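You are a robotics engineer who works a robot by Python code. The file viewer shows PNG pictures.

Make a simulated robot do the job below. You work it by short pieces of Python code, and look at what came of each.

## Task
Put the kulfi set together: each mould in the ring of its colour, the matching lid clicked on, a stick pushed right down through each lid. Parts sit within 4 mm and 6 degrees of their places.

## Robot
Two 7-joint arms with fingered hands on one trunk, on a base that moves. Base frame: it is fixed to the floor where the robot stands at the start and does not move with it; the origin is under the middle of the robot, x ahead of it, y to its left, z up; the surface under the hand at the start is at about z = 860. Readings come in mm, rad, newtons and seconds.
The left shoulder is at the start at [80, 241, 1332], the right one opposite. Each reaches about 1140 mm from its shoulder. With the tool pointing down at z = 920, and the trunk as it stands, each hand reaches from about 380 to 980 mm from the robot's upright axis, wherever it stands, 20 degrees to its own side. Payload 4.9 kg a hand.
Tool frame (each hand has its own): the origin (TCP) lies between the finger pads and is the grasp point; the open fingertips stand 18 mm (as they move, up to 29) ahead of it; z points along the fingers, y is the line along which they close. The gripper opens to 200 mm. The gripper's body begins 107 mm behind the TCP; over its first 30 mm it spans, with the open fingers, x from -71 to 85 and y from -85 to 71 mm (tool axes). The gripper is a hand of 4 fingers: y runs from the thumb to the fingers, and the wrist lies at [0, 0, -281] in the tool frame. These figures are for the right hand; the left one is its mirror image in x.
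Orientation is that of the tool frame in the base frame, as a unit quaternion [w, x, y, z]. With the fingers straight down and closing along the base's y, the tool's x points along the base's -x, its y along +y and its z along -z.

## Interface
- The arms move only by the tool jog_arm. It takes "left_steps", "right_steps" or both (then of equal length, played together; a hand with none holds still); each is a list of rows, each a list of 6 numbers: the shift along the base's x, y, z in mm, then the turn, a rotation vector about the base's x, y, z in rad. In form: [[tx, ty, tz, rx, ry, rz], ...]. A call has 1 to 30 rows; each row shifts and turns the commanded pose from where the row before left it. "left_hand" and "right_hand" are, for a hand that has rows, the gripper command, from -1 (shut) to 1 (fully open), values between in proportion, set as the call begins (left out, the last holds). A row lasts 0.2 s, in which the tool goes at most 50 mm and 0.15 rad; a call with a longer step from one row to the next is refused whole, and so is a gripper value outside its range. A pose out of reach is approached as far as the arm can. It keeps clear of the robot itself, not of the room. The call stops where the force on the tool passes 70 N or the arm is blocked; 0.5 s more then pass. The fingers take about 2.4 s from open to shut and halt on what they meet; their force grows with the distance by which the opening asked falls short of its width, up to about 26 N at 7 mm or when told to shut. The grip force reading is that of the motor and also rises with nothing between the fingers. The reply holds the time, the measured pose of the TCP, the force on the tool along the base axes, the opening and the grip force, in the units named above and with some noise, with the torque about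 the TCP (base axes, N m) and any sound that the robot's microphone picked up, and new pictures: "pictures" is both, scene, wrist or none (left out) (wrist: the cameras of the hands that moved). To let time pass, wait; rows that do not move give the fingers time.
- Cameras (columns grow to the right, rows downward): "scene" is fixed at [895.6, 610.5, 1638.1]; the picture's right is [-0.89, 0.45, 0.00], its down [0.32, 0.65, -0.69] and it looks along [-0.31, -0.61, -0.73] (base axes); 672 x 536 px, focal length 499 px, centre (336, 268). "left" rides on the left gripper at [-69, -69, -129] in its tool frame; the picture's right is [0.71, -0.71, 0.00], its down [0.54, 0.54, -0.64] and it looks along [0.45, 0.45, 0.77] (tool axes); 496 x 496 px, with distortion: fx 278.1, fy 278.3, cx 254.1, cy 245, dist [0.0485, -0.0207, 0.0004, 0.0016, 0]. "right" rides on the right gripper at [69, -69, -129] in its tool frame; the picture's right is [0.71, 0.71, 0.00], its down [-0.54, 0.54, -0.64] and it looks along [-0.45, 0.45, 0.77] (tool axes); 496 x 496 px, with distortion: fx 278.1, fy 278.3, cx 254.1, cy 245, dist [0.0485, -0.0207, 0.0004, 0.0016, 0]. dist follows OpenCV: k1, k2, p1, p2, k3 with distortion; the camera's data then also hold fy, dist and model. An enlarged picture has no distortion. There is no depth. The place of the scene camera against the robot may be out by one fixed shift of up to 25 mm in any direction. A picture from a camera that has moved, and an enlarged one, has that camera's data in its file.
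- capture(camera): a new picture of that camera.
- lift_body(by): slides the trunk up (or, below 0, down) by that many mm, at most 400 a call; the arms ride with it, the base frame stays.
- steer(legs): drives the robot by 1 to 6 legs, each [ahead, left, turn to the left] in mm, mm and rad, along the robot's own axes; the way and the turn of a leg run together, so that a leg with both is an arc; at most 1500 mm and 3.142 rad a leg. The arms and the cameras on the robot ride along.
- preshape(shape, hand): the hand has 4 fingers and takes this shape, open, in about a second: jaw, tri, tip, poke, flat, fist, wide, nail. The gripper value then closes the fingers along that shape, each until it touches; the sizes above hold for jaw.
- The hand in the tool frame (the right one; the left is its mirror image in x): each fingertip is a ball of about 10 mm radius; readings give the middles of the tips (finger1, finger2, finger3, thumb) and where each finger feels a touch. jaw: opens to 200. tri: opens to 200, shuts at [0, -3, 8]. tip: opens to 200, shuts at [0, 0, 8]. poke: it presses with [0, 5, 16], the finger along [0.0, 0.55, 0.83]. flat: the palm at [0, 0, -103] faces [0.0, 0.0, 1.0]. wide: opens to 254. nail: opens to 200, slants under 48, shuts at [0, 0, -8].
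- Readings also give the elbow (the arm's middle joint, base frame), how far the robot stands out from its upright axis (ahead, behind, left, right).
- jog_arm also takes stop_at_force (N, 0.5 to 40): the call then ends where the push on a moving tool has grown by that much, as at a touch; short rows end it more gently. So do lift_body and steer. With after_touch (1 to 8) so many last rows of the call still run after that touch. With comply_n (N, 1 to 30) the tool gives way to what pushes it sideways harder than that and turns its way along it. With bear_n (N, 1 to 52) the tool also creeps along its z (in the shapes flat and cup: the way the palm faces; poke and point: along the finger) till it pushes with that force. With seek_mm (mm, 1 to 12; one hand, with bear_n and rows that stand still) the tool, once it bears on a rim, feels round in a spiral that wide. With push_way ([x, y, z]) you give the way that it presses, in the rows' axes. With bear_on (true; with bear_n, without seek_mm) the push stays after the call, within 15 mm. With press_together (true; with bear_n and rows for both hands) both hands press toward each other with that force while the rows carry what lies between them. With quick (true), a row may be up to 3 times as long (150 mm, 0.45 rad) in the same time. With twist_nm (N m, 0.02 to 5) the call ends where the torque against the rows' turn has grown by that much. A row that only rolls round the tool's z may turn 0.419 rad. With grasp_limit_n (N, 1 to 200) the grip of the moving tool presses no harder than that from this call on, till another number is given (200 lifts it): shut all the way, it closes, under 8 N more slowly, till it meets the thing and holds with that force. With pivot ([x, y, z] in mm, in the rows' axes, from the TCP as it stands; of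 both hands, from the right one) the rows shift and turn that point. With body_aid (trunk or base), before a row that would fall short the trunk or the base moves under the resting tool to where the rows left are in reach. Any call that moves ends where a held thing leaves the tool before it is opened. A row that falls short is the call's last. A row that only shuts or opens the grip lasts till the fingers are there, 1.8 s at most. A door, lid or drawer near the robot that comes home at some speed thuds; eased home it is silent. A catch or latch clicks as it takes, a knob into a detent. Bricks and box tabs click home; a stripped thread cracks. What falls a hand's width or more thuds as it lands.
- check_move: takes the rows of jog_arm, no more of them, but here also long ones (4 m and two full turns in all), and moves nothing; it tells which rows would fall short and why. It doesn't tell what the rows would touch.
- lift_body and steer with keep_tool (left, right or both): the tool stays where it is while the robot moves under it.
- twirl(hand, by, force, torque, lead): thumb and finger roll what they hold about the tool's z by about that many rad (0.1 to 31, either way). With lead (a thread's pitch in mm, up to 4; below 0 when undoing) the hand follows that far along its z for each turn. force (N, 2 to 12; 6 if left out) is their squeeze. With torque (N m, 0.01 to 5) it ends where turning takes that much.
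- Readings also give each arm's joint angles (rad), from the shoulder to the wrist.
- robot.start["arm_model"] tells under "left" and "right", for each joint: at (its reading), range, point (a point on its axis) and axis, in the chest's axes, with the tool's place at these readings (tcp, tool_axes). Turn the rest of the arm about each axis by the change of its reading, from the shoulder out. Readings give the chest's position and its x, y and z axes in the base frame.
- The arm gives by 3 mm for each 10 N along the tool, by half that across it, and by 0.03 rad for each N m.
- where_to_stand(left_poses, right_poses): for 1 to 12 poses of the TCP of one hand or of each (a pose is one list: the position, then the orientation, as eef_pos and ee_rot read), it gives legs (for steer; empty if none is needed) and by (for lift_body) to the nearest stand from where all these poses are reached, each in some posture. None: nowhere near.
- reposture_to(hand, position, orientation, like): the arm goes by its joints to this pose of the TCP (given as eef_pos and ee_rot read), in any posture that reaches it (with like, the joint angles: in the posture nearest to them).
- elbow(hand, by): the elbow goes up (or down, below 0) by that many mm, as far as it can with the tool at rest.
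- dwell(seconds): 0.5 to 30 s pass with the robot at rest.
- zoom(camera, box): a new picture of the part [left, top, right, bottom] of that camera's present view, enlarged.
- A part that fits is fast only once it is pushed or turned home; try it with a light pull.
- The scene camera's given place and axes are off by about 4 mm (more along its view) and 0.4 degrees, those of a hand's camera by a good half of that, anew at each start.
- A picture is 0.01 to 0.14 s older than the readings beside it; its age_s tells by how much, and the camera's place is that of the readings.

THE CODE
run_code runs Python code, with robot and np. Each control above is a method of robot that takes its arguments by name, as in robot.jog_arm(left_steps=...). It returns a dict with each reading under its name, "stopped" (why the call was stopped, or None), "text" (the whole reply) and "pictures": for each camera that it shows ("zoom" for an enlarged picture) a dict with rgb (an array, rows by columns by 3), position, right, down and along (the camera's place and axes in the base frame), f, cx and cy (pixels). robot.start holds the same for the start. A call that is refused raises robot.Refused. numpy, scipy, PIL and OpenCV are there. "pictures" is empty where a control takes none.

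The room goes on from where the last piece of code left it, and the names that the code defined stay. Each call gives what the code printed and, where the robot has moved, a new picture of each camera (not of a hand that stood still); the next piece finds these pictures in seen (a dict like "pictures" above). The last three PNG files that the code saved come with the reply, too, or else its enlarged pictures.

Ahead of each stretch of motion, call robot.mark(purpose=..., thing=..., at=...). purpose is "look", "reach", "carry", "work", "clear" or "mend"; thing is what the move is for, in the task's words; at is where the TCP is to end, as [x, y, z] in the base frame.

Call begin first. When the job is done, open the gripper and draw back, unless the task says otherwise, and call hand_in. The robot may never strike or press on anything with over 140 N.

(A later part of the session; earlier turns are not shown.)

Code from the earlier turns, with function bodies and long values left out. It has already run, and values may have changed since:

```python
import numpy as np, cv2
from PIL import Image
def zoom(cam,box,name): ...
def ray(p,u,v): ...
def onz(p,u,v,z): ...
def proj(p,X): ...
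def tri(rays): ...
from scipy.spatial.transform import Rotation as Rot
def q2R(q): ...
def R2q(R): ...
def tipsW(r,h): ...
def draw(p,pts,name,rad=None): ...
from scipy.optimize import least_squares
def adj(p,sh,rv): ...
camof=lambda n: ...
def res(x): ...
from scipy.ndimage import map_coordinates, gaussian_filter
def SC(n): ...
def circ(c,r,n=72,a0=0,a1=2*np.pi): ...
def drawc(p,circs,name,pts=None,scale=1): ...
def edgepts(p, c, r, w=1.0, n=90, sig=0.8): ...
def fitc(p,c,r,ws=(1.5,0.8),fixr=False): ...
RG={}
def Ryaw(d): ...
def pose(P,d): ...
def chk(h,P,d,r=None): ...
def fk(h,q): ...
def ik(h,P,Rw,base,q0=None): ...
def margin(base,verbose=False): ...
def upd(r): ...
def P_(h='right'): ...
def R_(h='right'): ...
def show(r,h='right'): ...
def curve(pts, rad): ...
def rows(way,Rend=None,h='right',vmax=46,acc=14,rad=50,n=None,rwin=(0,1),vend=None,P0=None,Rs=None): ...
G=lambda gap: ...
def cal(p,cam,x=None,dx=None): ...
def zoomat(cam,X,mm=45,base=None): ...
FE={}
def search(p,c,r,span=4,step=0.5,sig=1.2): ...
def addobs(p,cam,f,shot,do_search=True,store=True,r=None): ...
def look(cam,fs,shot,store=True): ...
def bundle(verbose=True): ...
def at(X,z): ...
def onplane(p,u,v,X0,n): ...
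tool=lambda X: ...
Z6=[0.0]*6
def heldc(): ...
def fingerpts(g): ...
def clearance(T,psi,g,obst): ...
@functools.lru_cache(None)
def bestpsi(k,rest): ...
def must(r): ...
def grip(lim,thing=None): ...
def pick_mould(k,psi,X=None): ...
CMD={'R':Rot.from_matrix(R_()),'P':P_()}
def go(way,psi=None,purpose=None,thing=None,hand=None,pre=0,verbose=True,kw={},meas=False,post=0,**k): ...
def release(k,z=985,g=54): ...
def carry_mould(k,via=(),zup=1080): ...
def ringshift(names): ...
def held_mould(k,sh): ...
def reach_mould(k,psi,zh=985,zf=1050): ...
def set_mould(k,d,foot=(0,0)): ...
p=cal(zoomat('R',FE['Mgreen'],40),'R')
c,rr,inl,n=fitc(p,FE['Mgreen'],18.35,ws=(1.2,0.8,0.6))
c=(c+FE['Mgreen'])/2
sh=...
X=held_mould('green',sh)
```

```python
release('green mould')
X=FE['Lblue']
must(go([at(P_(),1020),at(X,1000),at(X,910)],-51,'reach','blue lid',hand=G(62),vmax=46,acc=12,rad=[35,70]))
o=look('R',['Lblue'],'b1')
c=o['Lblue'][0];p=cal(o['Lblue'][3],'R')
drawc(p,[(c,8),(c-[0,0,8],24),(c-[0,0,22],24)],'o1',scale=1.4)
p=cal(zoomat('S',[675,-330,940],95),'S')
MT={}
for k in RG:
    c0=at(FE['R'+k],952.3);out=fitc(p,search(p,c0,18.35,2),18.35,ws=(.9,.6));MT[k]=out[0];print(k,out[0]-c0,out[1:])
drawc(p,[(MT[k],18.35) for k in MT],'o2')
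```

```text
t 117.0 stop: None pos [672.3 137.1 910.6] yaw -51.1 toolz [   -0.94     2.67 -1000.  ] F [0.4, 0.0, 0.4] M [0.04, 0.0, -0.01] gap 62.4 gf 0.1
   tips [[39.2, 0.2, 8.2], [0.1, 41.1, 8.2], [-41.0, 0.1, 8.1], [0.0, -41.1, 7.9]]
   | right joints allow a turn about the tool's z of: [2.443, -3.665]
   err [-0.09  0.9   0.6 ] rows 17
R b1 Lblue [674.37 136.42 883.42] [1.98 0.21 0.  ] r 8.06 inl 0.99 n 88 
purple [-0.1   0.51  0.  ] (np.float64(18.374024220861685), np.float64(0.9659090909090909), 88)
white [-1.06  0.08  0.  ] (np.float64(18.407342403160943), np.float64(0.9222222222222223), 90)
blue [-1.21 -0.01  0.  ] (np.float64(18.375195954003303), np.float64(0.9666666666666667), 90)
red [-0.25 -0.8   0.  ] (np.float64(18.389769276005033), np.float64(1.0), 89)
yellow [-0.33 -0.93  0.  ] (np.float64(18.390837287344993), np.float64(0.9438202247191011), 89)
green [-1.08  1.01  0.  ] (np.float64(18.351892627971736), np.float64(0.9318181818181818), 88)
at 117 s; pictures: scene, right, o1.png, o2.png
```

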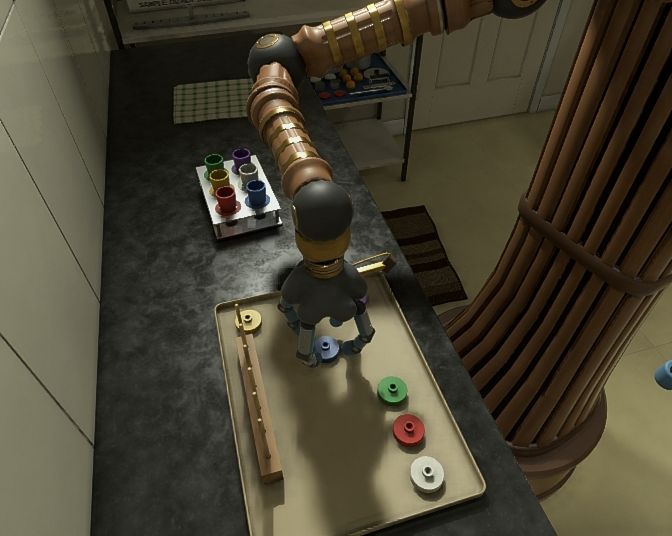

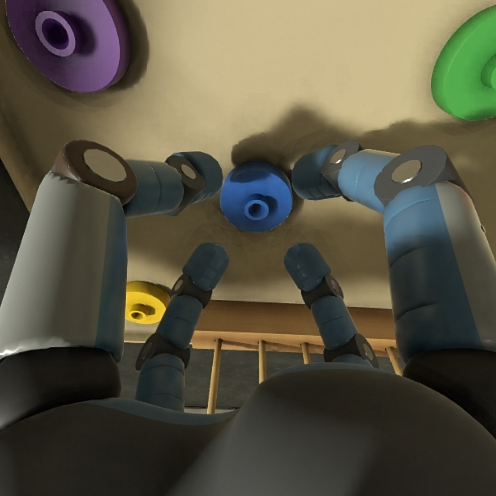

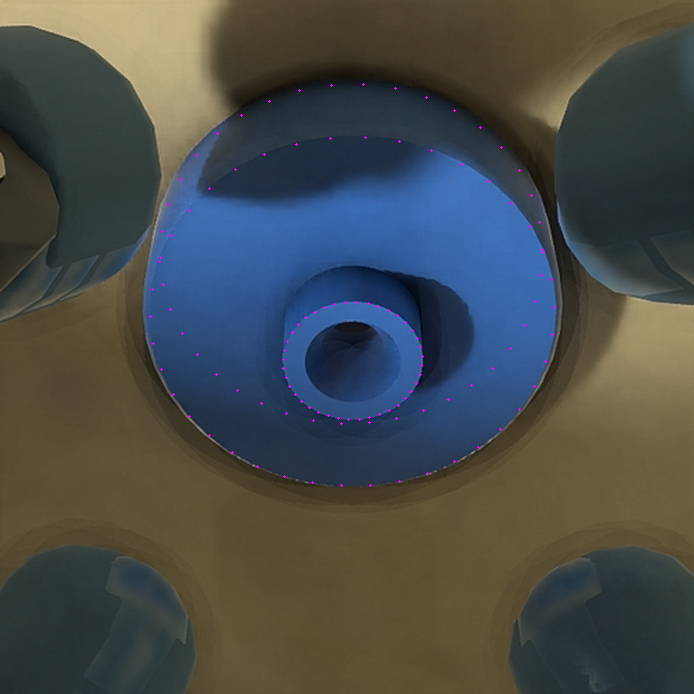

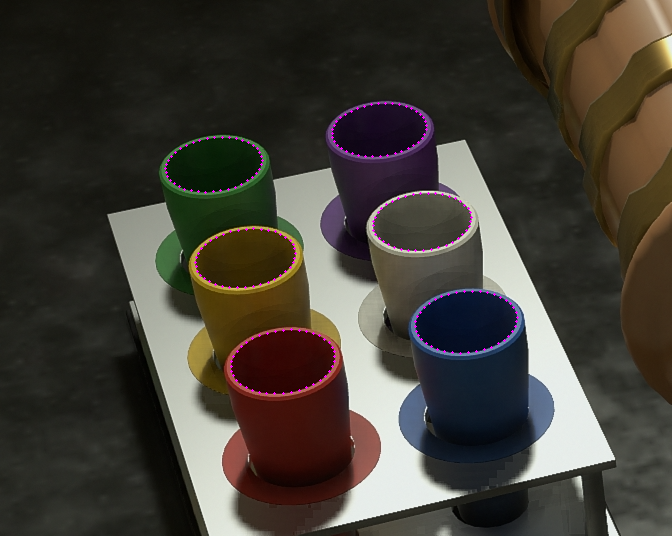

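```python
c=np.array([673.3,136.4,0])
r=go([at(c,900),at(c,876)],None,'reach','blue lid',vmax=5,acc=5,vend=2,rad=5,meas=True,kw=dict(stop_at_force=2))
p=zoomat('S',P_(),70);Image.fromarray(p['rgb']).save('o1.png')
o=look('R',['Lblue'],'b2')
```

```text
t 119.1 stop: stopped in row 8 (right hand): the force on the tool changed by as much as was asked; the commanded pose now lies on the row's line, as far along as the tool got pos [673.6 136.2 883.3] yaw -51.1 toolz [    0.86     1.81 -1000.  ] F [-0.4, 0.7, 0.7] M [-0.03, -0.02, -0.03] gap 62.8 gf 0.1
   tips [[41.3, -0.2, 8.0], [0.1, 41.1, 8.2], [-41.0, 0.1, 8.1], [0.0, -41.1, 7.9]]
   | right_touch: [-, -, [-38.5, 0.2, 18.9], -]
   | right joints allow a turn about the tool's z of: [2.443, -3.665]
   | stopped in row 8 (right hand): the force on the tool changed by as much as was asked; the commanded pose now lies on the row's line, as far along as the tool got
   err [ 0.3 -0.2  7.3] rows 9
R b2 Lblue [672.2  136.98 883.42] [-0.19  0.77  0.  ] r 8.01 inl 0.98 n 89
at 119 s; pictures: scene, right, o1.png
```

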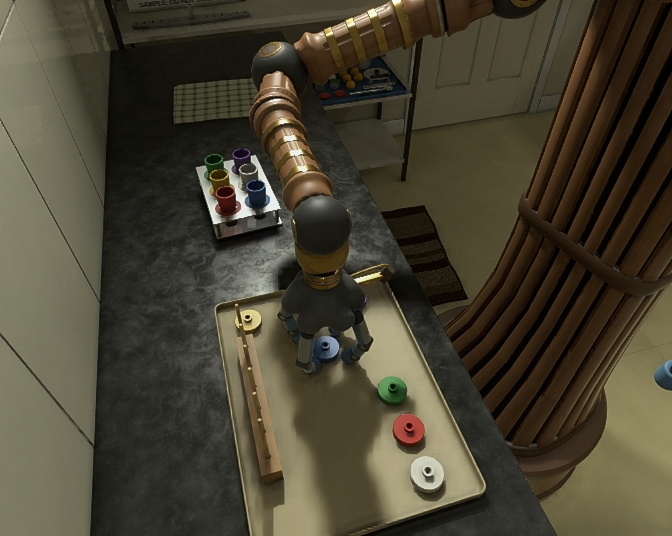

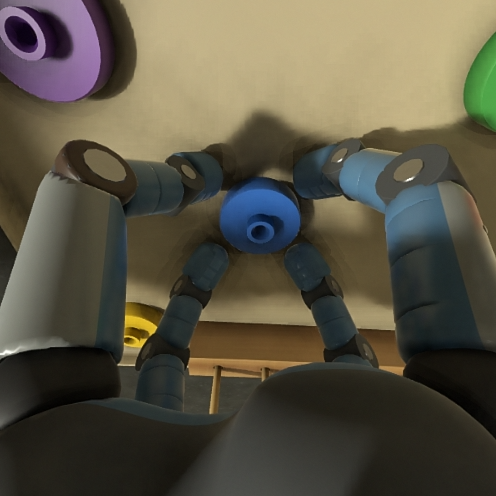

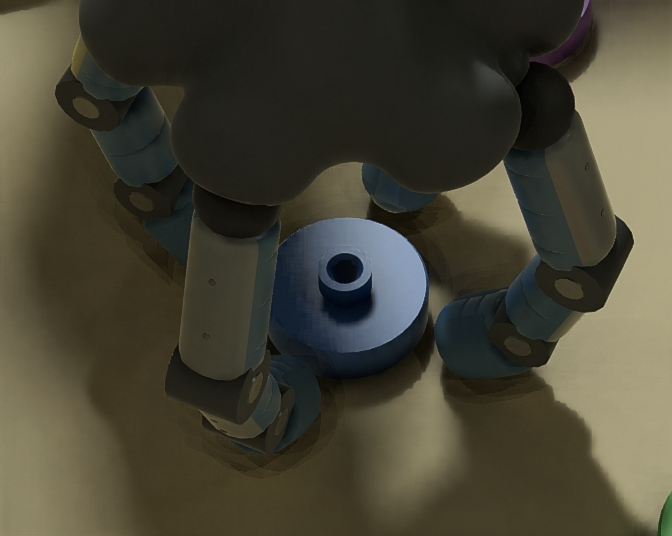

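```python
r=upd(robot.jog_arm(right_steps=[[0,0,0.4,0,0,0],Z6],right_hand=-1,grasp_limit_n=16));show(r)
CMD['P']=CMD['P']+[0,0,0.4]
p=zoomat('S',P_(),70);Image.fromarray(p['rgb']).save('o1.png')
o=look('R',['Lblue'],'x',store=False);Image.fromarray(o['Lblue'][3]['rgb']).save('o2.png')
```

```text
t 120.6 stop: None pos [673.4 136.2 883.3] yaw -50.9 toolz [    0.86     1.81 -1000.  ] F [-0.1, -0.4, 0.2] M [0.01, -0.04, -0.02] gap 46.6 gf 16.2
   tips [[30.8, -0.3, 7.2], [0.7, 30.5, 6.5], [-31.7, 0.2, 7.1], [0.2, -32.3, 6.7]]
   | right_touch: [[24.8, -1.2, 8.3], [0.5, 24.6, 8.5], [-24.2, 0.0, 8.4], [-0.7, -25.3, 8.1]]
   | right joints allow a turn about the tool's z of: [2.443, -3.665]
R x Lblue [671.9  134.7  883.42] [-0.49 -1.5   0.  ] r 8.03 inl 0.98 n 89
at 121 s; pictures: scene, right, o1.png, o2.png
```

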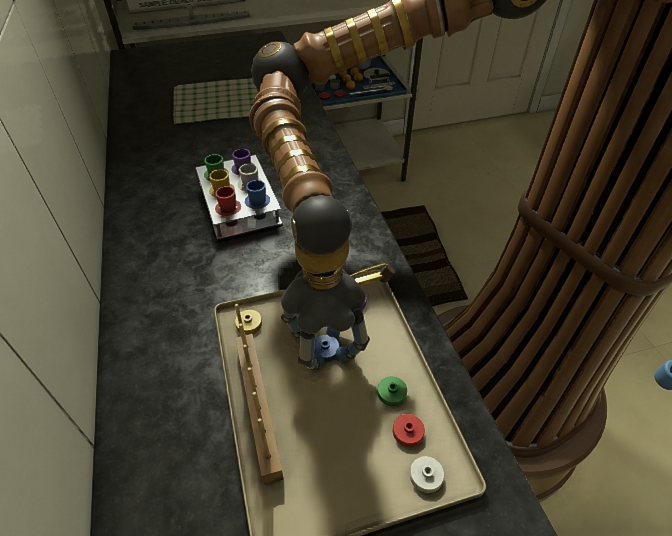

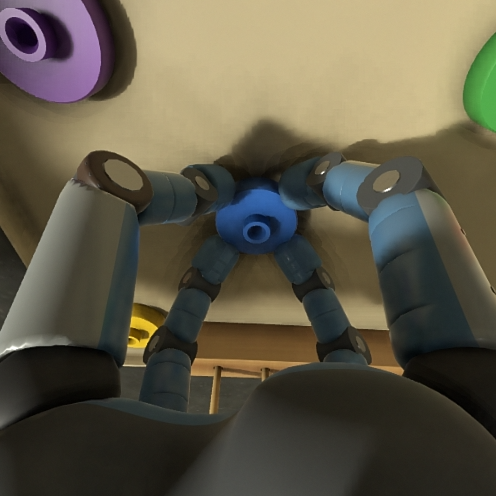

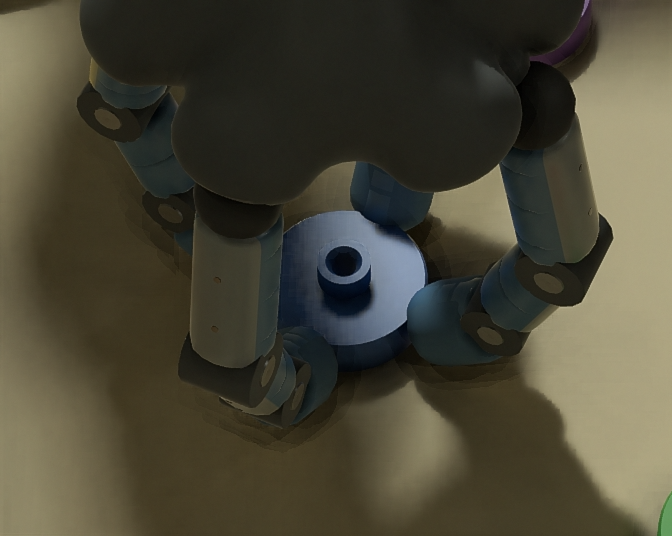

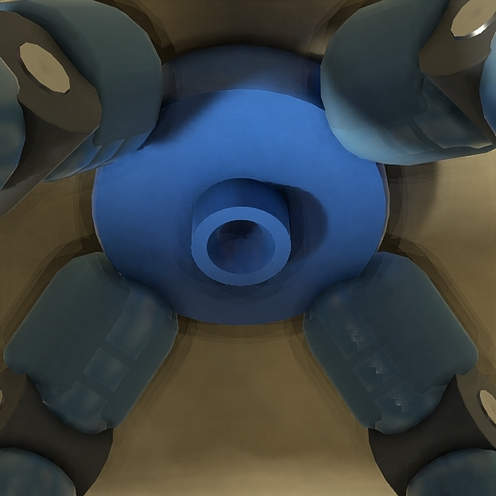

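```python
t=MT['blue']-Ryaw(-51)@heldc()
r=go([at(P_(),1010),at(t,1010),at(t,988)],-51,'carry','blue lid',vmax=42,acc=7,vend=9,rad=[60,20])
p1=zoomat('S',P_()-[0,0,20],60);Image.fromarray(p1['rgb']).save('o1.png')
p2=zoomat('R',P_()-[0,0,20],50);Image.fromarray(p2['rgb']).save('o2.png')
```

```text
t 124.7 stop: None pos [ 647.4 -266.3  988. ] yaw -50.9 toolz [   -0.95     2.67 -1000.  ] F [0.2, -0.3, 0.5] M [0.01, 0.01, 0.0] gap 46.2 gf 16.1
   tips [[30.8, -0.3, 7.2], [0.7, 30.5, 6.5], [-30.7, -1.7, 8.5], [0.2, -32.3, 6.7]]
   | right_touch: [[24.9, 0.0, 8.0], [-0.2, 24.1, 7.9], [-24.4, 0.2, 8.7], [-0.3, -25.2, 7.2]]
   | right joints allow a turn about the tool's z of: [2.967, -3.142]
   err [ 0.44 -3.35  0.  ] rows 18
at 125 s; pictures: scene, right, o1.png, o2.png
```

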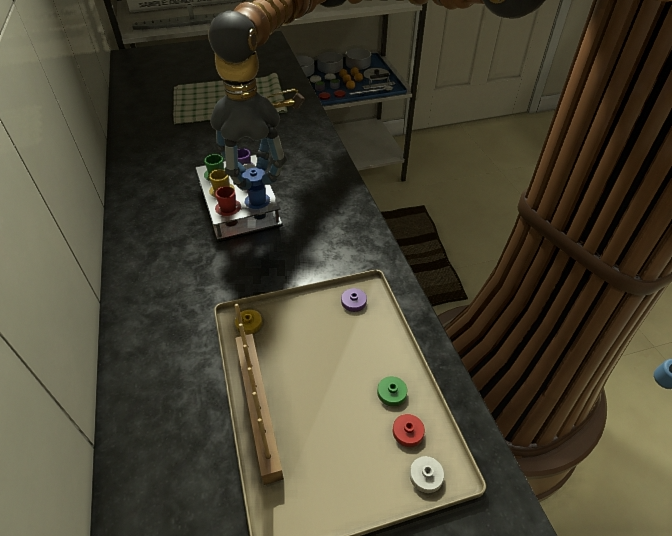

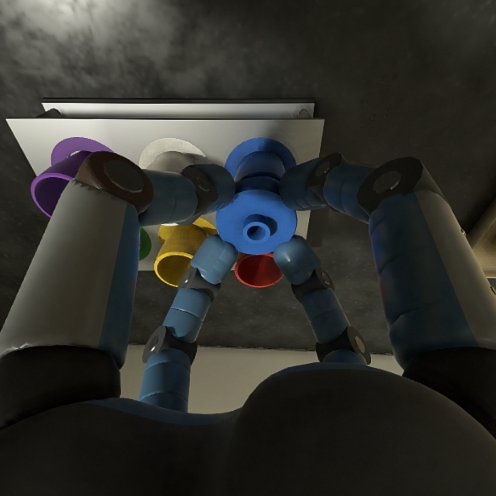

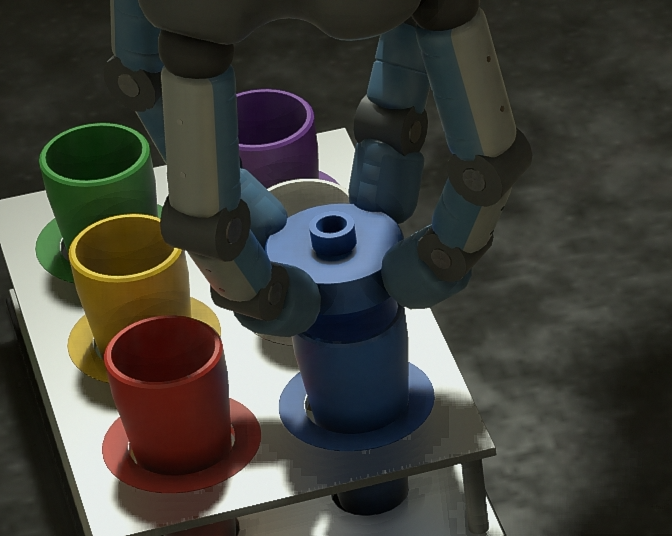

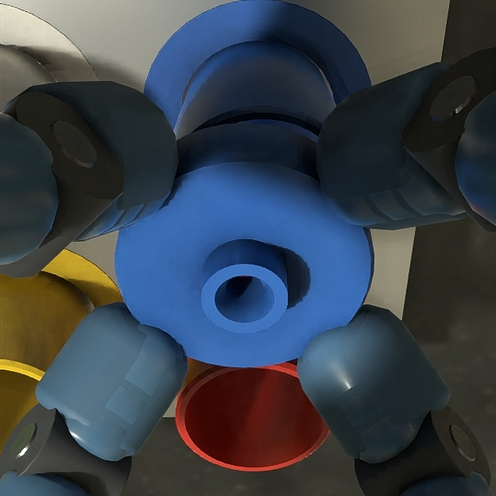

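```python
def cpts(c,r,tilt=(0,0),dz=0,n=90):
    Rm=Rot.from_rotvec([tilt[0],tilt[1],0]).as_matrix()
    return np.array(c)+circ([0,0,dz],r,n)@Rm.T
def edges_for(p,X,wmm,im,thr=2.0):
    uv=proj(p,X);t=np.roll(uv,-1,0)-np.roll(uv,1,0);t/=np.linalg.norm(t,axis=1)[:,None];nn=np.c_[t[:,1],-t[:,0]]
    sc=p['f']/((X.mean(0)-p['position'])@p['along']);w=max(wmm*sc,1.8)
    ts=np.linspace(-w,w,41);H,W=im.shape[:2]
    g=uv[:,None,:]+ts[None,:,None]*nn[:,None,:]
    v=np.stack([map_coordinates(im[:,:,k],[g[...,1],g[...,0]],order=1,mode='nearest') for k in range(3)],-1)
    gr=np.linalg.norm(np.gradient(v,ts,axis=1),axis=2);gr=gaussian_filter(gr,(0,1))
    i=gr.argmax(1);m=gr.max(1)
    ok=(i>1)&(i<39)&(m>thr)&(uv[:,0]>3)&(uv[:,0]<W-3)&(uv[:,1]>3)&(uv[:,1]<H-3)
    return np.where(ok)[0],g[np.arange(len(X)),i][ok],nn[ok],sc
def sm(p): return gaussian_filter(p['rgb'].astype(float),(.8,.8,0))
def register(p,circs,ws=(3,2,1.2,.7,.5)):
    # correct the hand camera's pose on circles whose place is known
    im=sm(p);x=np.zeros(6);Xs=[cpts(c,r) for c,r in circs]
    for w in ws:
        q=adj(p,x[:3],x[3:]/1000);E=[edges_for(q,X,w,im) for X in Xs]
        def f(x):
            q=adj(p,x[:3],x[3:]/1000)
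            return np.r_[np.concatenate([((proj(q,X[i])-e)*n).sum(1)/sc for X,(i,e,n,sc) in zip(Xs,E) if len(i)])/0.15,x[:3]/1.0,x[3:]/1.5]
        s=least_squares(f,x,loss='cauchy',f_scale=max(1,w*1.5));x=s.x
    r=f(x)[:-6];print('  reg',x,'inl',int((abs(r)<1.3).sum()),len(r))
    return x
LIDC=[(24,-8),(8,0),(5.15,0)]
def fitlid(ps,c0,ws=(1.2,.8,.5,.4),fixz=None):
    x=np.r_[c0,0,0];ims=[sm(p) for p in ps]
    for w in ws:
        E=[[edges_for(p,cpts(x[:3],r,x[3:],dz),w,im) for r,dz in LIDC] for p,im in zip(ps,ims)]
        def f(x):
            out=[]
            for p,Ep in zip(ps,E):
                for (r,dz),(i,e,n,sc) in zip(LIDC,Ep):
                    if len(i): out.append(((proj(p,cpts(x[:3],r,x[3:],dz)[i])-e)*n).sum(1)/sc/0.12)
            if fixz is not None: out.append(np.ones(30)*(x[2]-fixz)/0.3)
            return np.concatenate(out)
        x=least_squares(f,x,loss='cauchy',f_scale=max(1,w*1.5),x_scale=[1,1,1,.03,.03]).x
    r=f(x);print('  lid',x[:3],'tilt deg',np.degrees(x[3:]),'inl',int((abs(r)<1.3).sum()),len(r))
    return x
def overlay(p,sets,name,scale=1.0):
    im=cv2.resize(p['rgb'],None,fx=scale,fy=scale,interpolation=cv2.INTER_CUBIC)
    for X in sets:
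        for uv in proj(p,X[::2]):
            if np.all(np.abs(uv)<1e4): cv2.circle(im,tuple(int(round(a)) for a in (uv+0.5)*scale-0.5),1,(255,0,255),-1)
    Image.fromarray(im).save(name+'.png')
def lidsets(x): return [cpts(x[:3],r,x[3:],dz) for r,dz in LIDC]
CAPPED={}
def rackcircs(skip=None):
    cs=[(FE['R'+k],29.02) for k in RG]
    for k in RG:
        if k in CAPPED: cs+=[(CAPPED[k],8),(CAPPED[k]-[0,0,8],24)]
        elif k!=skip: cs+=[(MT[k],18.38)]
    return cs
def held_lid(k):
    T=P_()
    pw=cal(robot.zoom(camera='right',box=[90,30,420,360])['pictures']['zoom'],'R')
    dx=register(pw,rackcircs(k))
    pr=adj(cal(zoomat('R',T-[0,0,12],38),'R'),dx[:3],dx[3:]/1000);ps=cal(zoomat('S',T-[0,0,20],55),'S')
    c0=T+R_()@heldc()
    a=fitc(ps,search(ps,c0,8,4),8,ws=(.9,.6));b=fitc(pr,search(pr,c0,8,4),8,ws=(.9,.6))
    X,e=tri([ray(ps,*proj(ps,a[0])[0]),ray(pr,*proj(pr,b[0])[0])]);print('  collar',X,e[0])
    x=fitlid([ps,pr],X)
    print('  mould-lid',MT[k]-x[:3],'in tool',R_().T@(x[:3]-T))
    overlay(ps,lidsets(x)+[cpts(MT[k],18.38)],'o1');overlay(pr,lidsets(x)+[cpts(MT[k],18.38),cpts(FE['R'+k],29)],'o2',1.3)
    overlay(adj(pw,dx[:3],dx[3:]/1000),[cpts(c,r) for c,r in rackcircs(k)],'o3',1.4)
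    return x
x=held_lid('blue')
```

```text
reg [ 0.78  0.24  0.94 -1.37 -0.47 -1.85] inl 225 389
  collar [ 646.45 -267.45  987.44] [ 0.01 -0.    0.  ]
  lid [ 646.49 -267.41  987.39] tilt deg [0.13 0.01] inl 323 483
  mould-lid [  0.05   3.55 -35.09] in tool [-0.29 -1.41  0.61]
at 125 s; pictures: o1.png, o2.png, o3.png
```

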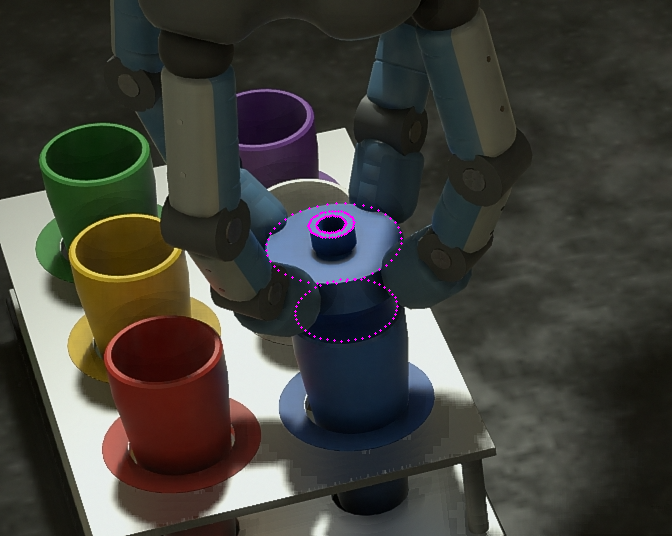

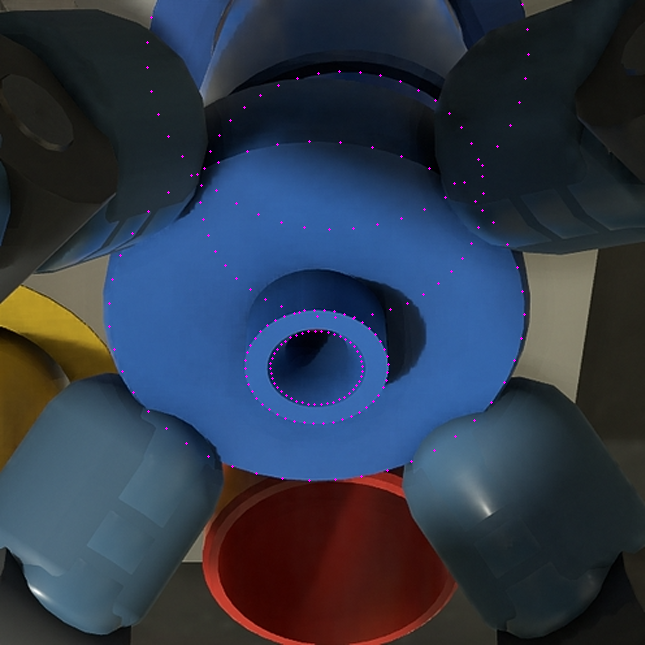

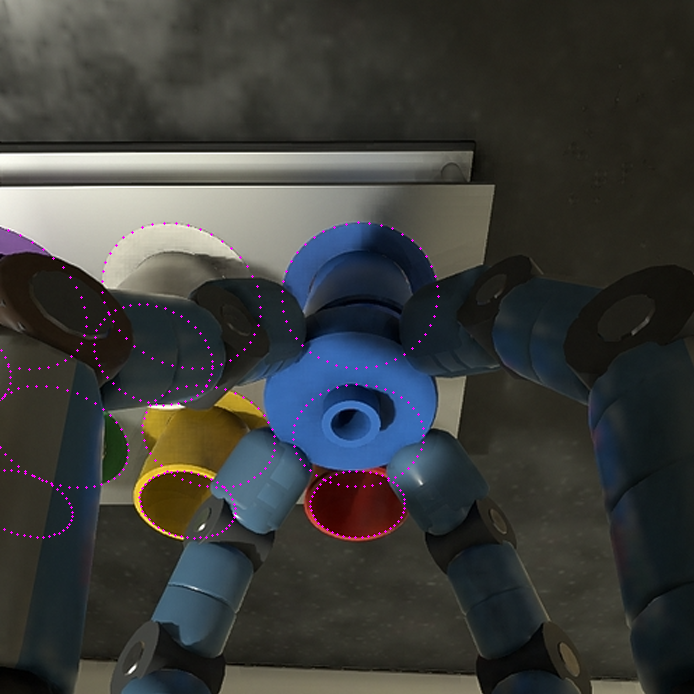

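```python
d=MT['blue']-x[:3]
t=P_()+[d[0],d[1],-9]
r=go([t],None,'carry','blue lid',vmax=5,acc=4,meas=True)
x=held_lid('blue')
```

```text
t 125.7 stop: None pos [ 648.7 -260.6  977.6] yaw -51.2 toolz [    0.86     1.8  -1000.  ] F [0.5, 0.4, 0.2] M [0.02, 0.01, 0.0] gap 46.2 gf 16.1
   tips [[30.8, -0.3, 7.2], [0.7, 30.5, 6.5], [-30.7, -1.7, 8.5], [0.2, -32.3, 6.7]]
   | right_touch: [[24.4, -1.6, 8.7], [0.1, 23.4, 8.0], [-23.9, 0.2, 9.1], [-1.2, -25.1, 8.3]]
   | right joints allow a turn about the tool's z of: [2.967, -3.142]
   err [ 1.25  2.15 -1.4 ] rows 3
  reg [-0.43 -0.36 -0.34 -0.8  -1.84 -0.8 ] inl 233 389
  collar [ 646.19 -263.39  978.43] [-0.1   0.09 -0.08]
  lid [ 646.12 -263.4   978.4 ] tilt deg [ 0.1  -0.03] inl 300 466
  mould-lid [  0.42  -0.46 -26.1 ] in tool [-0.56 -3.77 -0.81]
at 126 s; pictures: scene, right, o1.png, o2.png, o3.png
```

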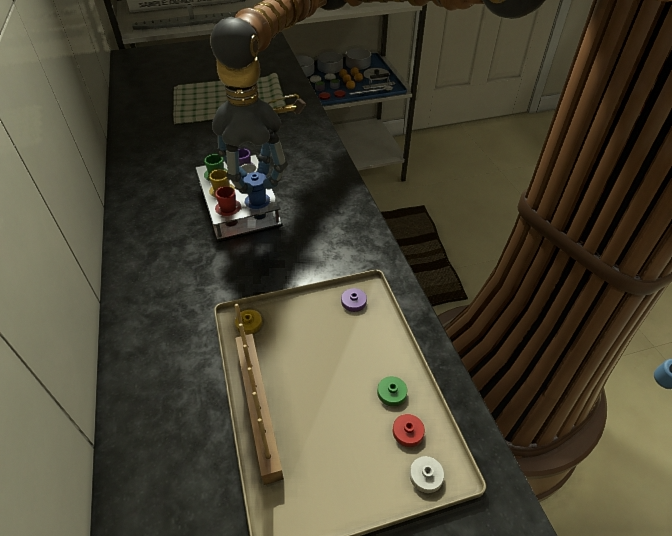

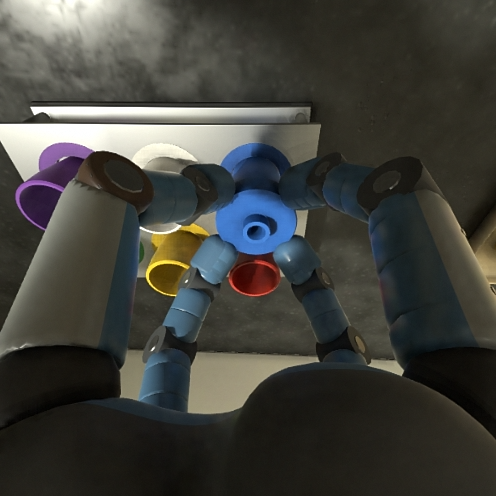

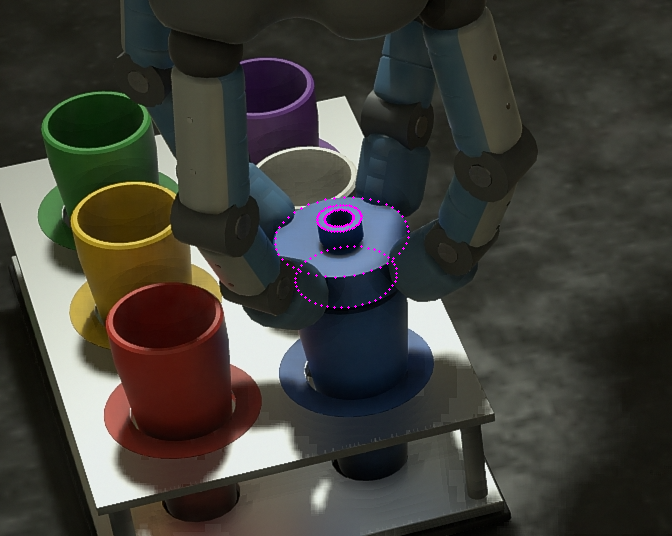

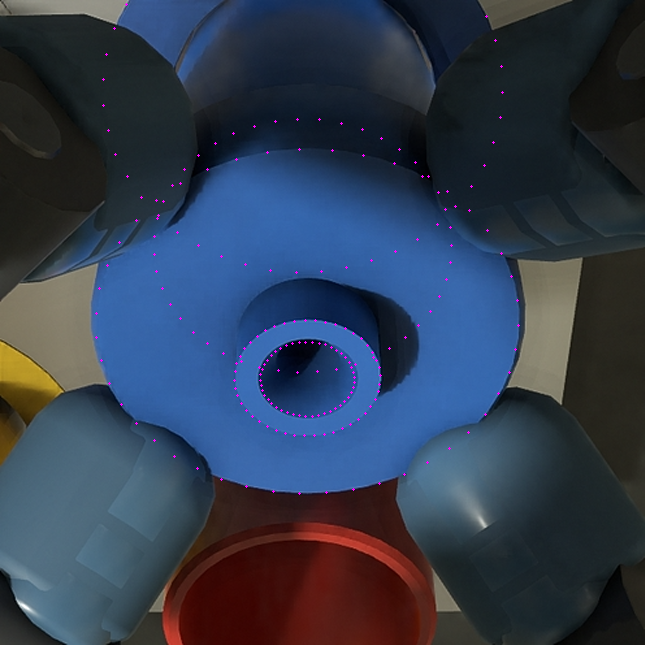

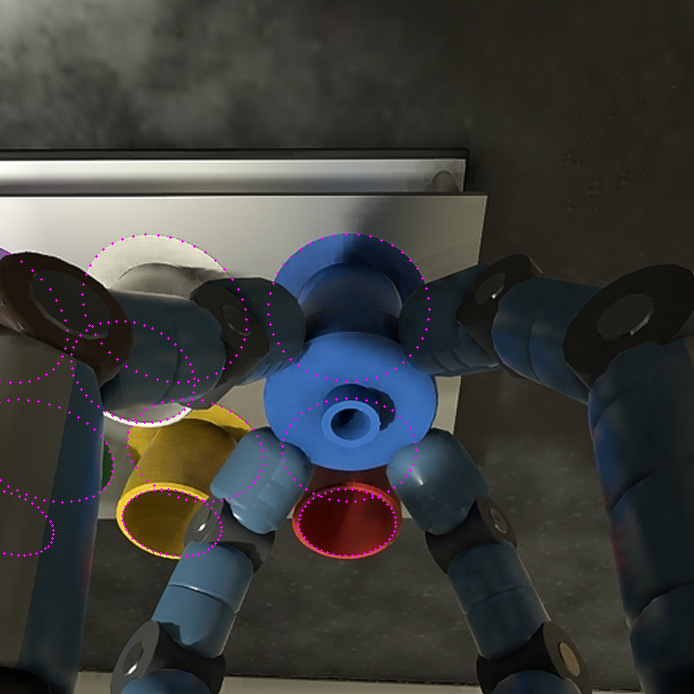

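```python
def rel(d,purpose=None,thing=None,**k):
    return go([CMD['P']+np.array(d,float)],None,purpose,thing,**k)
r=rel([0.3,-0.3,-21],'work','blue lid',vmax=2.5,acc=3,kw=dict(stop_at_force=22))
x=held_lid('blue')
```

```text
t 127.7 stop: None pos [ 647.6 -260.1  963.3] yaw -51.1 toolz [   5.34    1.89 -999.98] F [1.3, -0.8, 13.6] M [-0.06, -0.06, -0.02] gap 47.0 gf 15.4
   tips [[30.8, -0.3, 7.2], [0.7, 30.5, 6.5], [-31.0, -0.3, 6.4], [-0.3, -31.3, 7.3]]
   | right_touch: [[23.1, -0.4, 8.3], [0.3, 23.7, 9.1], [-24.0, 1.7, 9.7], [-1.3, -24.8, 8.2]]
   | right joints allow a turn about the tool's z of: [2.967, -3.142]
   | heard: snap
   err [-0.21  0.53  5.65] rows 9
  reg [-0.1  -1.05  0.63  0.23  0.29 -0.33] inl 240 404
  collar [ 646.55 -262.89  964.47] [ 0.02 -0.01  0.01]
  lid [ 646.58 -262.87  964.41] tilt deg [-0.56  0.  ] inl 321 482
  mould-lid [ -0.04  -1.   -12.11] in tool [-1.51 -2.53 -1.12]
at 128 s; pictures: scene, right, o1.png, o2.png, o3.png
```

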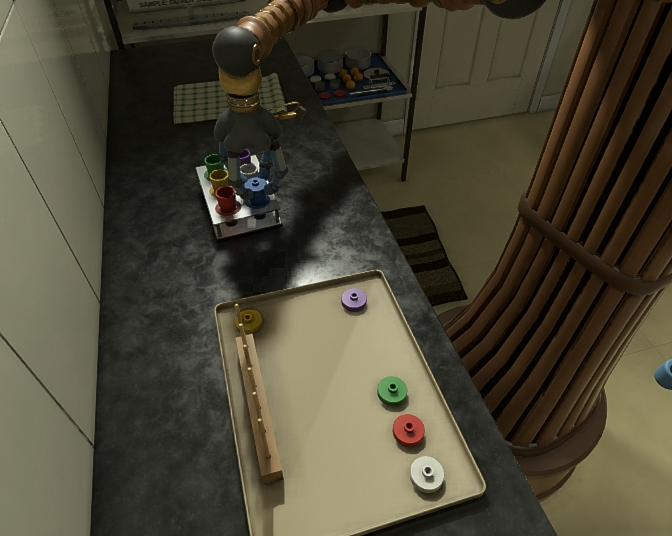

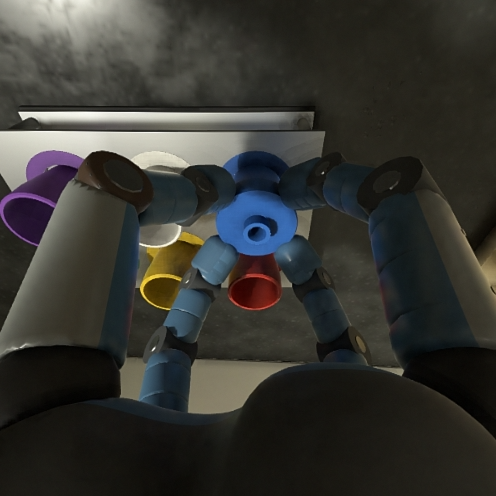

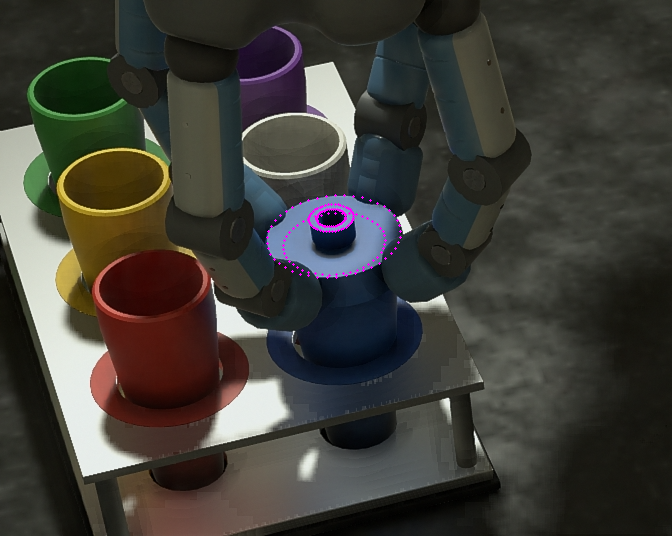

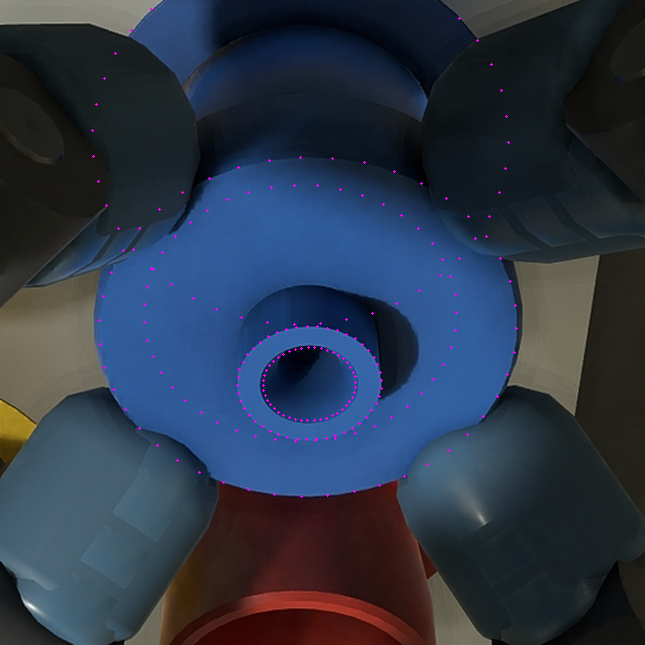

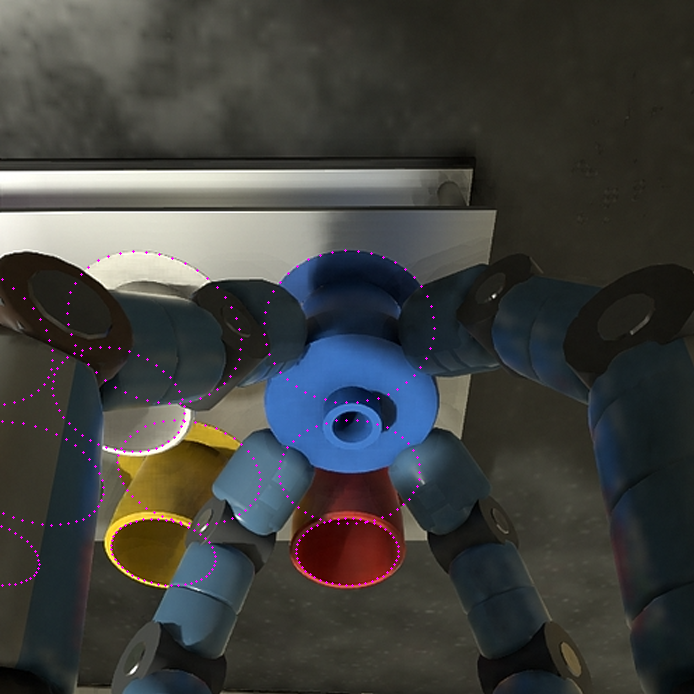

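```python
CMD['P']=CMD['P']-[0,0,5.65*0.25]
r=rel([0,0,-3],'work','blue lid',vmax=2,acc=3,post=2,kw=dict(stop_at_force=14))
x=held_lid('blue')
```

```text
t 128.7 stop: None pos [ 647.6 -260.   962.9] yaw -51.1 toolz [   6.28   -0.78 -999.98] F [1.3, -0.9, 18.1] M [-0.02, -0.03, 0.02] gap 47.0 gf 15.7
   tips [[30.8, -0.3, 7.2], [0.7, 30.5, 6.5], [-31.0, -0.3, 6.4], [-0.3, -31.3, 7.3]]
   | left_mean force: [0.05, -0.18, 0.1]
   | right_mean force: [1.84, -1.1, 18.56]
   | right_touch: [[25.1, -1.3, 8.0], [1.0, 24.3, 8.7], [-24.4, 0.8, 8.5], [-1.3, -25.3, 7.7]]
   | right joints allow a turn about the tool's z of: [2.967, -3.142]
   err [-0.16  0.5   8.25] rows 4
  reg [ 0.   -1.08  0.56  0.54  0.63 -0.31] inl 217 400
  collar [ 646.58 -262.72  964.37] [ 0.03 -0.03  0.02]
  lid [ 646.62 -262.7   964.3 ] tilt deg [-0.61 -0.03] inl 328 486
  mould-lid [ -0.08  -1.17 -12.  ] in tool [-1.49 -2.45 -1.4 ]
at 129 s; pictures: scene, o1.png, o2.png, o3.png
```

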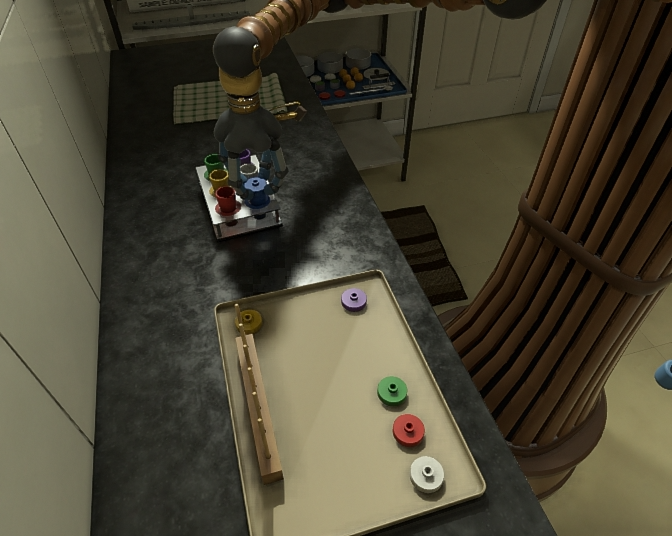

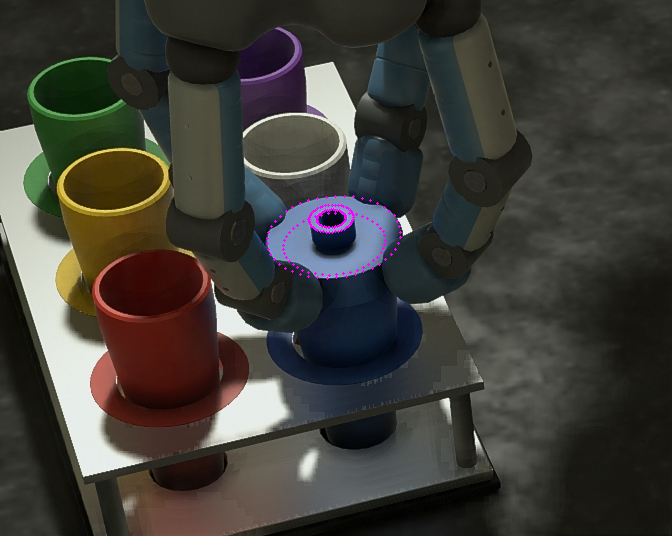

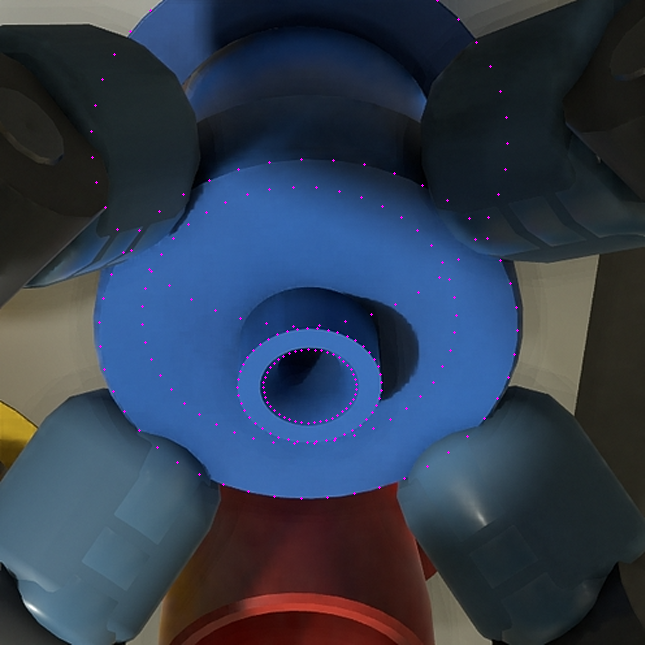

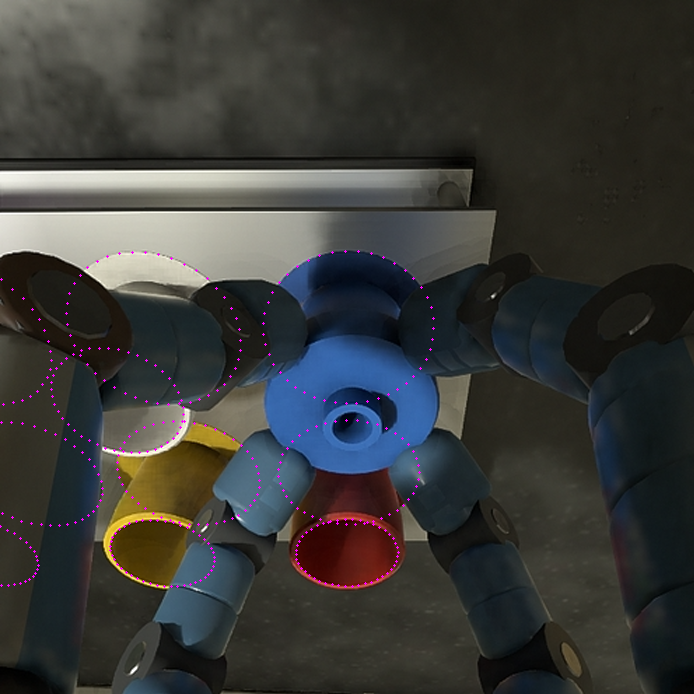

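```python
CMD['P']=CMD['P']-[0,0,8.25*0.25]
pa=zoomat('S',at(FE['Rblue'],915),50)
r=rel([0,0,12.5],'work','blue lid',vmax=5,acc=4)
x=held_lid('blue')
pb=zoomat('S',at(FE['Rblue'],915),50)
Image.fromarray(np.hstack([pa['rgb'][:,150:520],pb['rgb'][:,150:520]])).save('o3.png')
```

```text
t 130.1 stop: None pos [ 646.4 -261.3  967.1] yaw -50.9 toolz [    2.67     0.95 -1000.  ] F [1.1, -0.9, -0.3] M [-0.02, -0.07, 0.0] gap 47.2 gf 15.6
   tips [[30.8, -0.3, 7.2], [0.7, 30.5, 6.5], [-31.0, -0.3, 6.4], [-0.3, -31.3, 7.3]]
   | right_touch: [[24.1, -0.7, 8.3], [1.5, 23.7, 8.3], [-24.3, 1.0, 7.8], [-0.4, -24.9, 8.3]]
   | right joints allow a turn about the tool's z of: [2.967, -3.142]
   err [-1.32 -0.93 -0.05] rows 4
  reg [ 3.52  0.17  2.37 -4.71 19.38 -6.38] inl 154 420
  collar [ 646.36 -261.9   968.29] [ 0.24 -0.21  0.19]
  lid [ 646.17 -261.57  968.1 ] tilt deg [-0.66 -0.3 ] inl 240 364
  mould-lid [  0.37  -2.29 -15.8 ] in tool [-0.07 -0.35 -1.  ]
at 130 s; pictures: scene, right, o1.png, o2.png, o3.png
```

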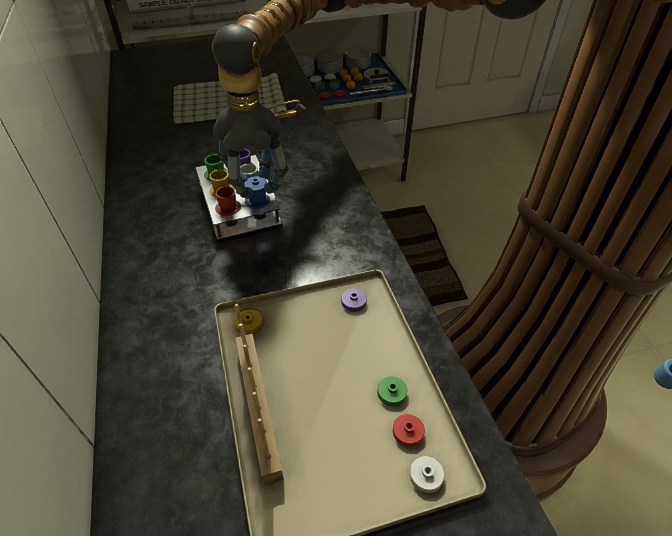

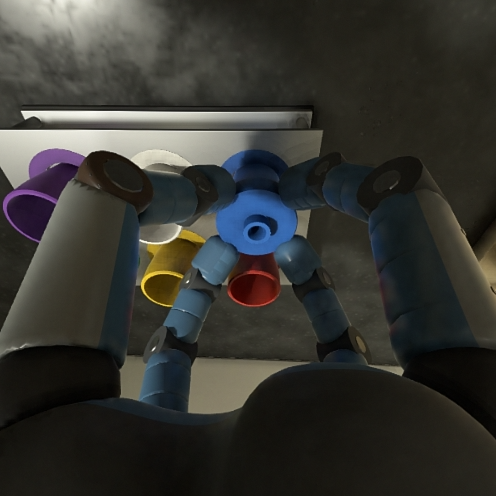

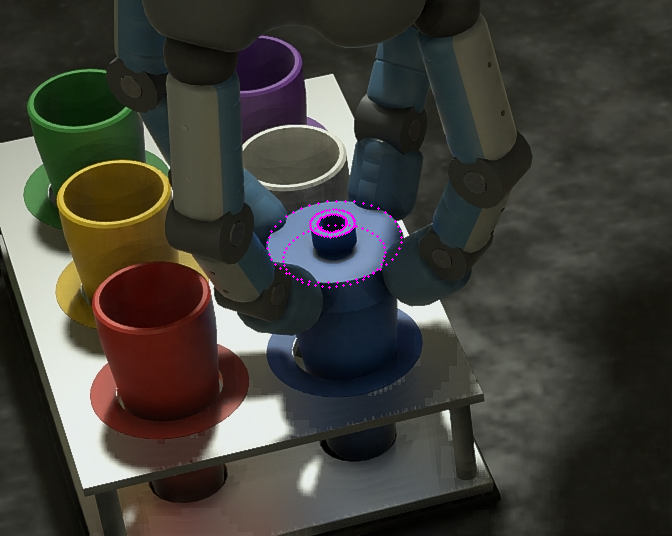

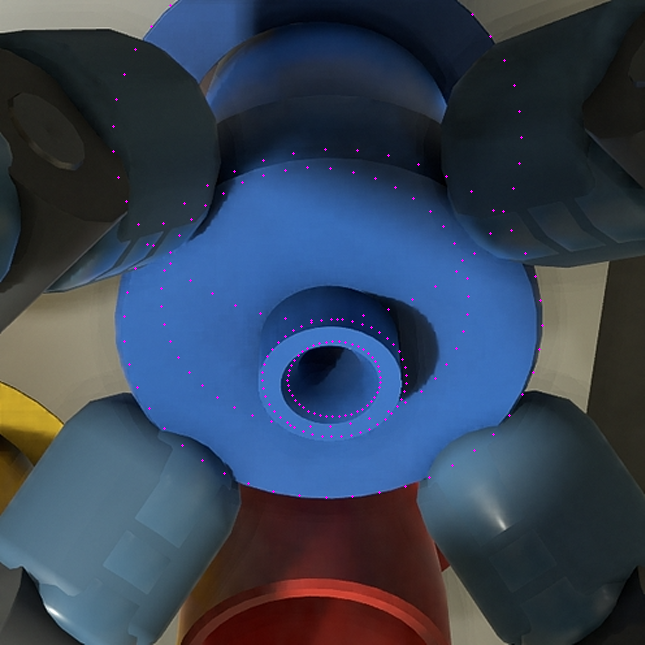

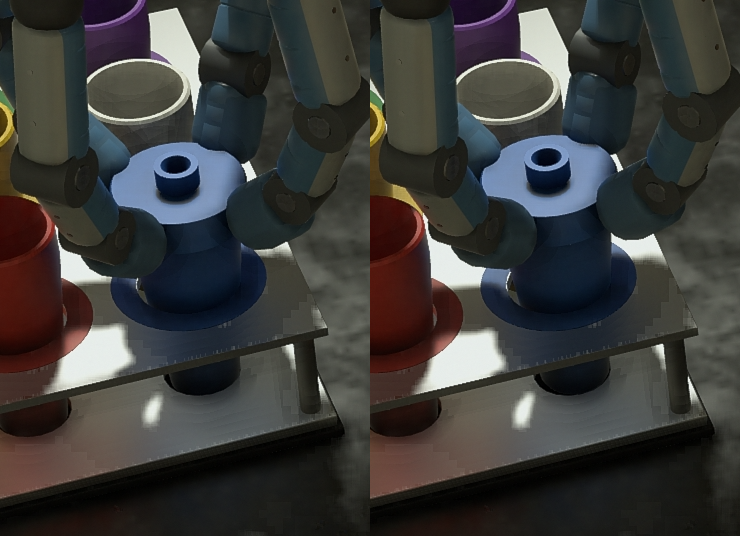

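```python
r=rel([0.5,-1.5,-3.8],'work','blue lid',vmax=3,acc=3,verbose=False);print(r['right_force'])
release('blue lid',z=995,g=58)
def reach_lid(k,psi=-51,g=62,zf=1020):
    X=FE['L'+k]
    must(go([at(CMD['P'],zf),at(X,zf-15),at(X,905)],psi,'reach',k+' lid',hand=G(g),vmax=46,acc=12,rad=[24,70]))
    o=look('R',['L'+k],'b'+k);c=o['L'+k][0];p=cal(o['L'+k][3],'R')
    drawc(p,[(c,8),(c-[0,0,8],24)],'o1')
    return c
c=reach_lid('purple')
def scene_lid(k):
    ps=cal(zoomat('S',at(FE['R'+k],950),50),'S');c0=at(MT[k],964.4)
    a=fitc(ps,search(ps,c0,8,3),8,ws=(.9,.6))
    x=fitlid([ps],a[0],fixz=964.4);overlay(ps,lidsets(x),'o2');print(k,'lid-ring',x[:3]-FE['R'+k]);return x
CAPPED['blue']=scene_lid('blue')[:3]
```

```text
[-0.2, -0.4, -0.4]
t 136.0 stop: None pos [572.3  57.8 905.1] yaw -51.1 toolz [    0.     0. -1000.] F [-0.5, -0.1, 0.0] M [0.01, -0.04, -0.02] gap 63.0 gf 0.0
   tips [[41.4, 0.0, 7.6], [-0.3, 40.8, 7.7], [-41.4, 0.0, 8.4], [0.3, -40.2, 7.7]]
   | right joints allow a turn about the tool's z of: [2.269, -4.014]
   err [-0.69  0.27  0.1 ] rows 13
R bpurple Lpurple [573.97  58.84 883.42] [0.98 1.31 0.  ] r 8.04 inl 0.99 n 89 
  lid [ 646.64 -264.19  964.41] tilt deg [-0.16 -0.07] inl 243 296
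blue lid-ring [-1.11 -0.34 53.78]
at 136 s; pictures: scene, right, o1.png, o2.png
```

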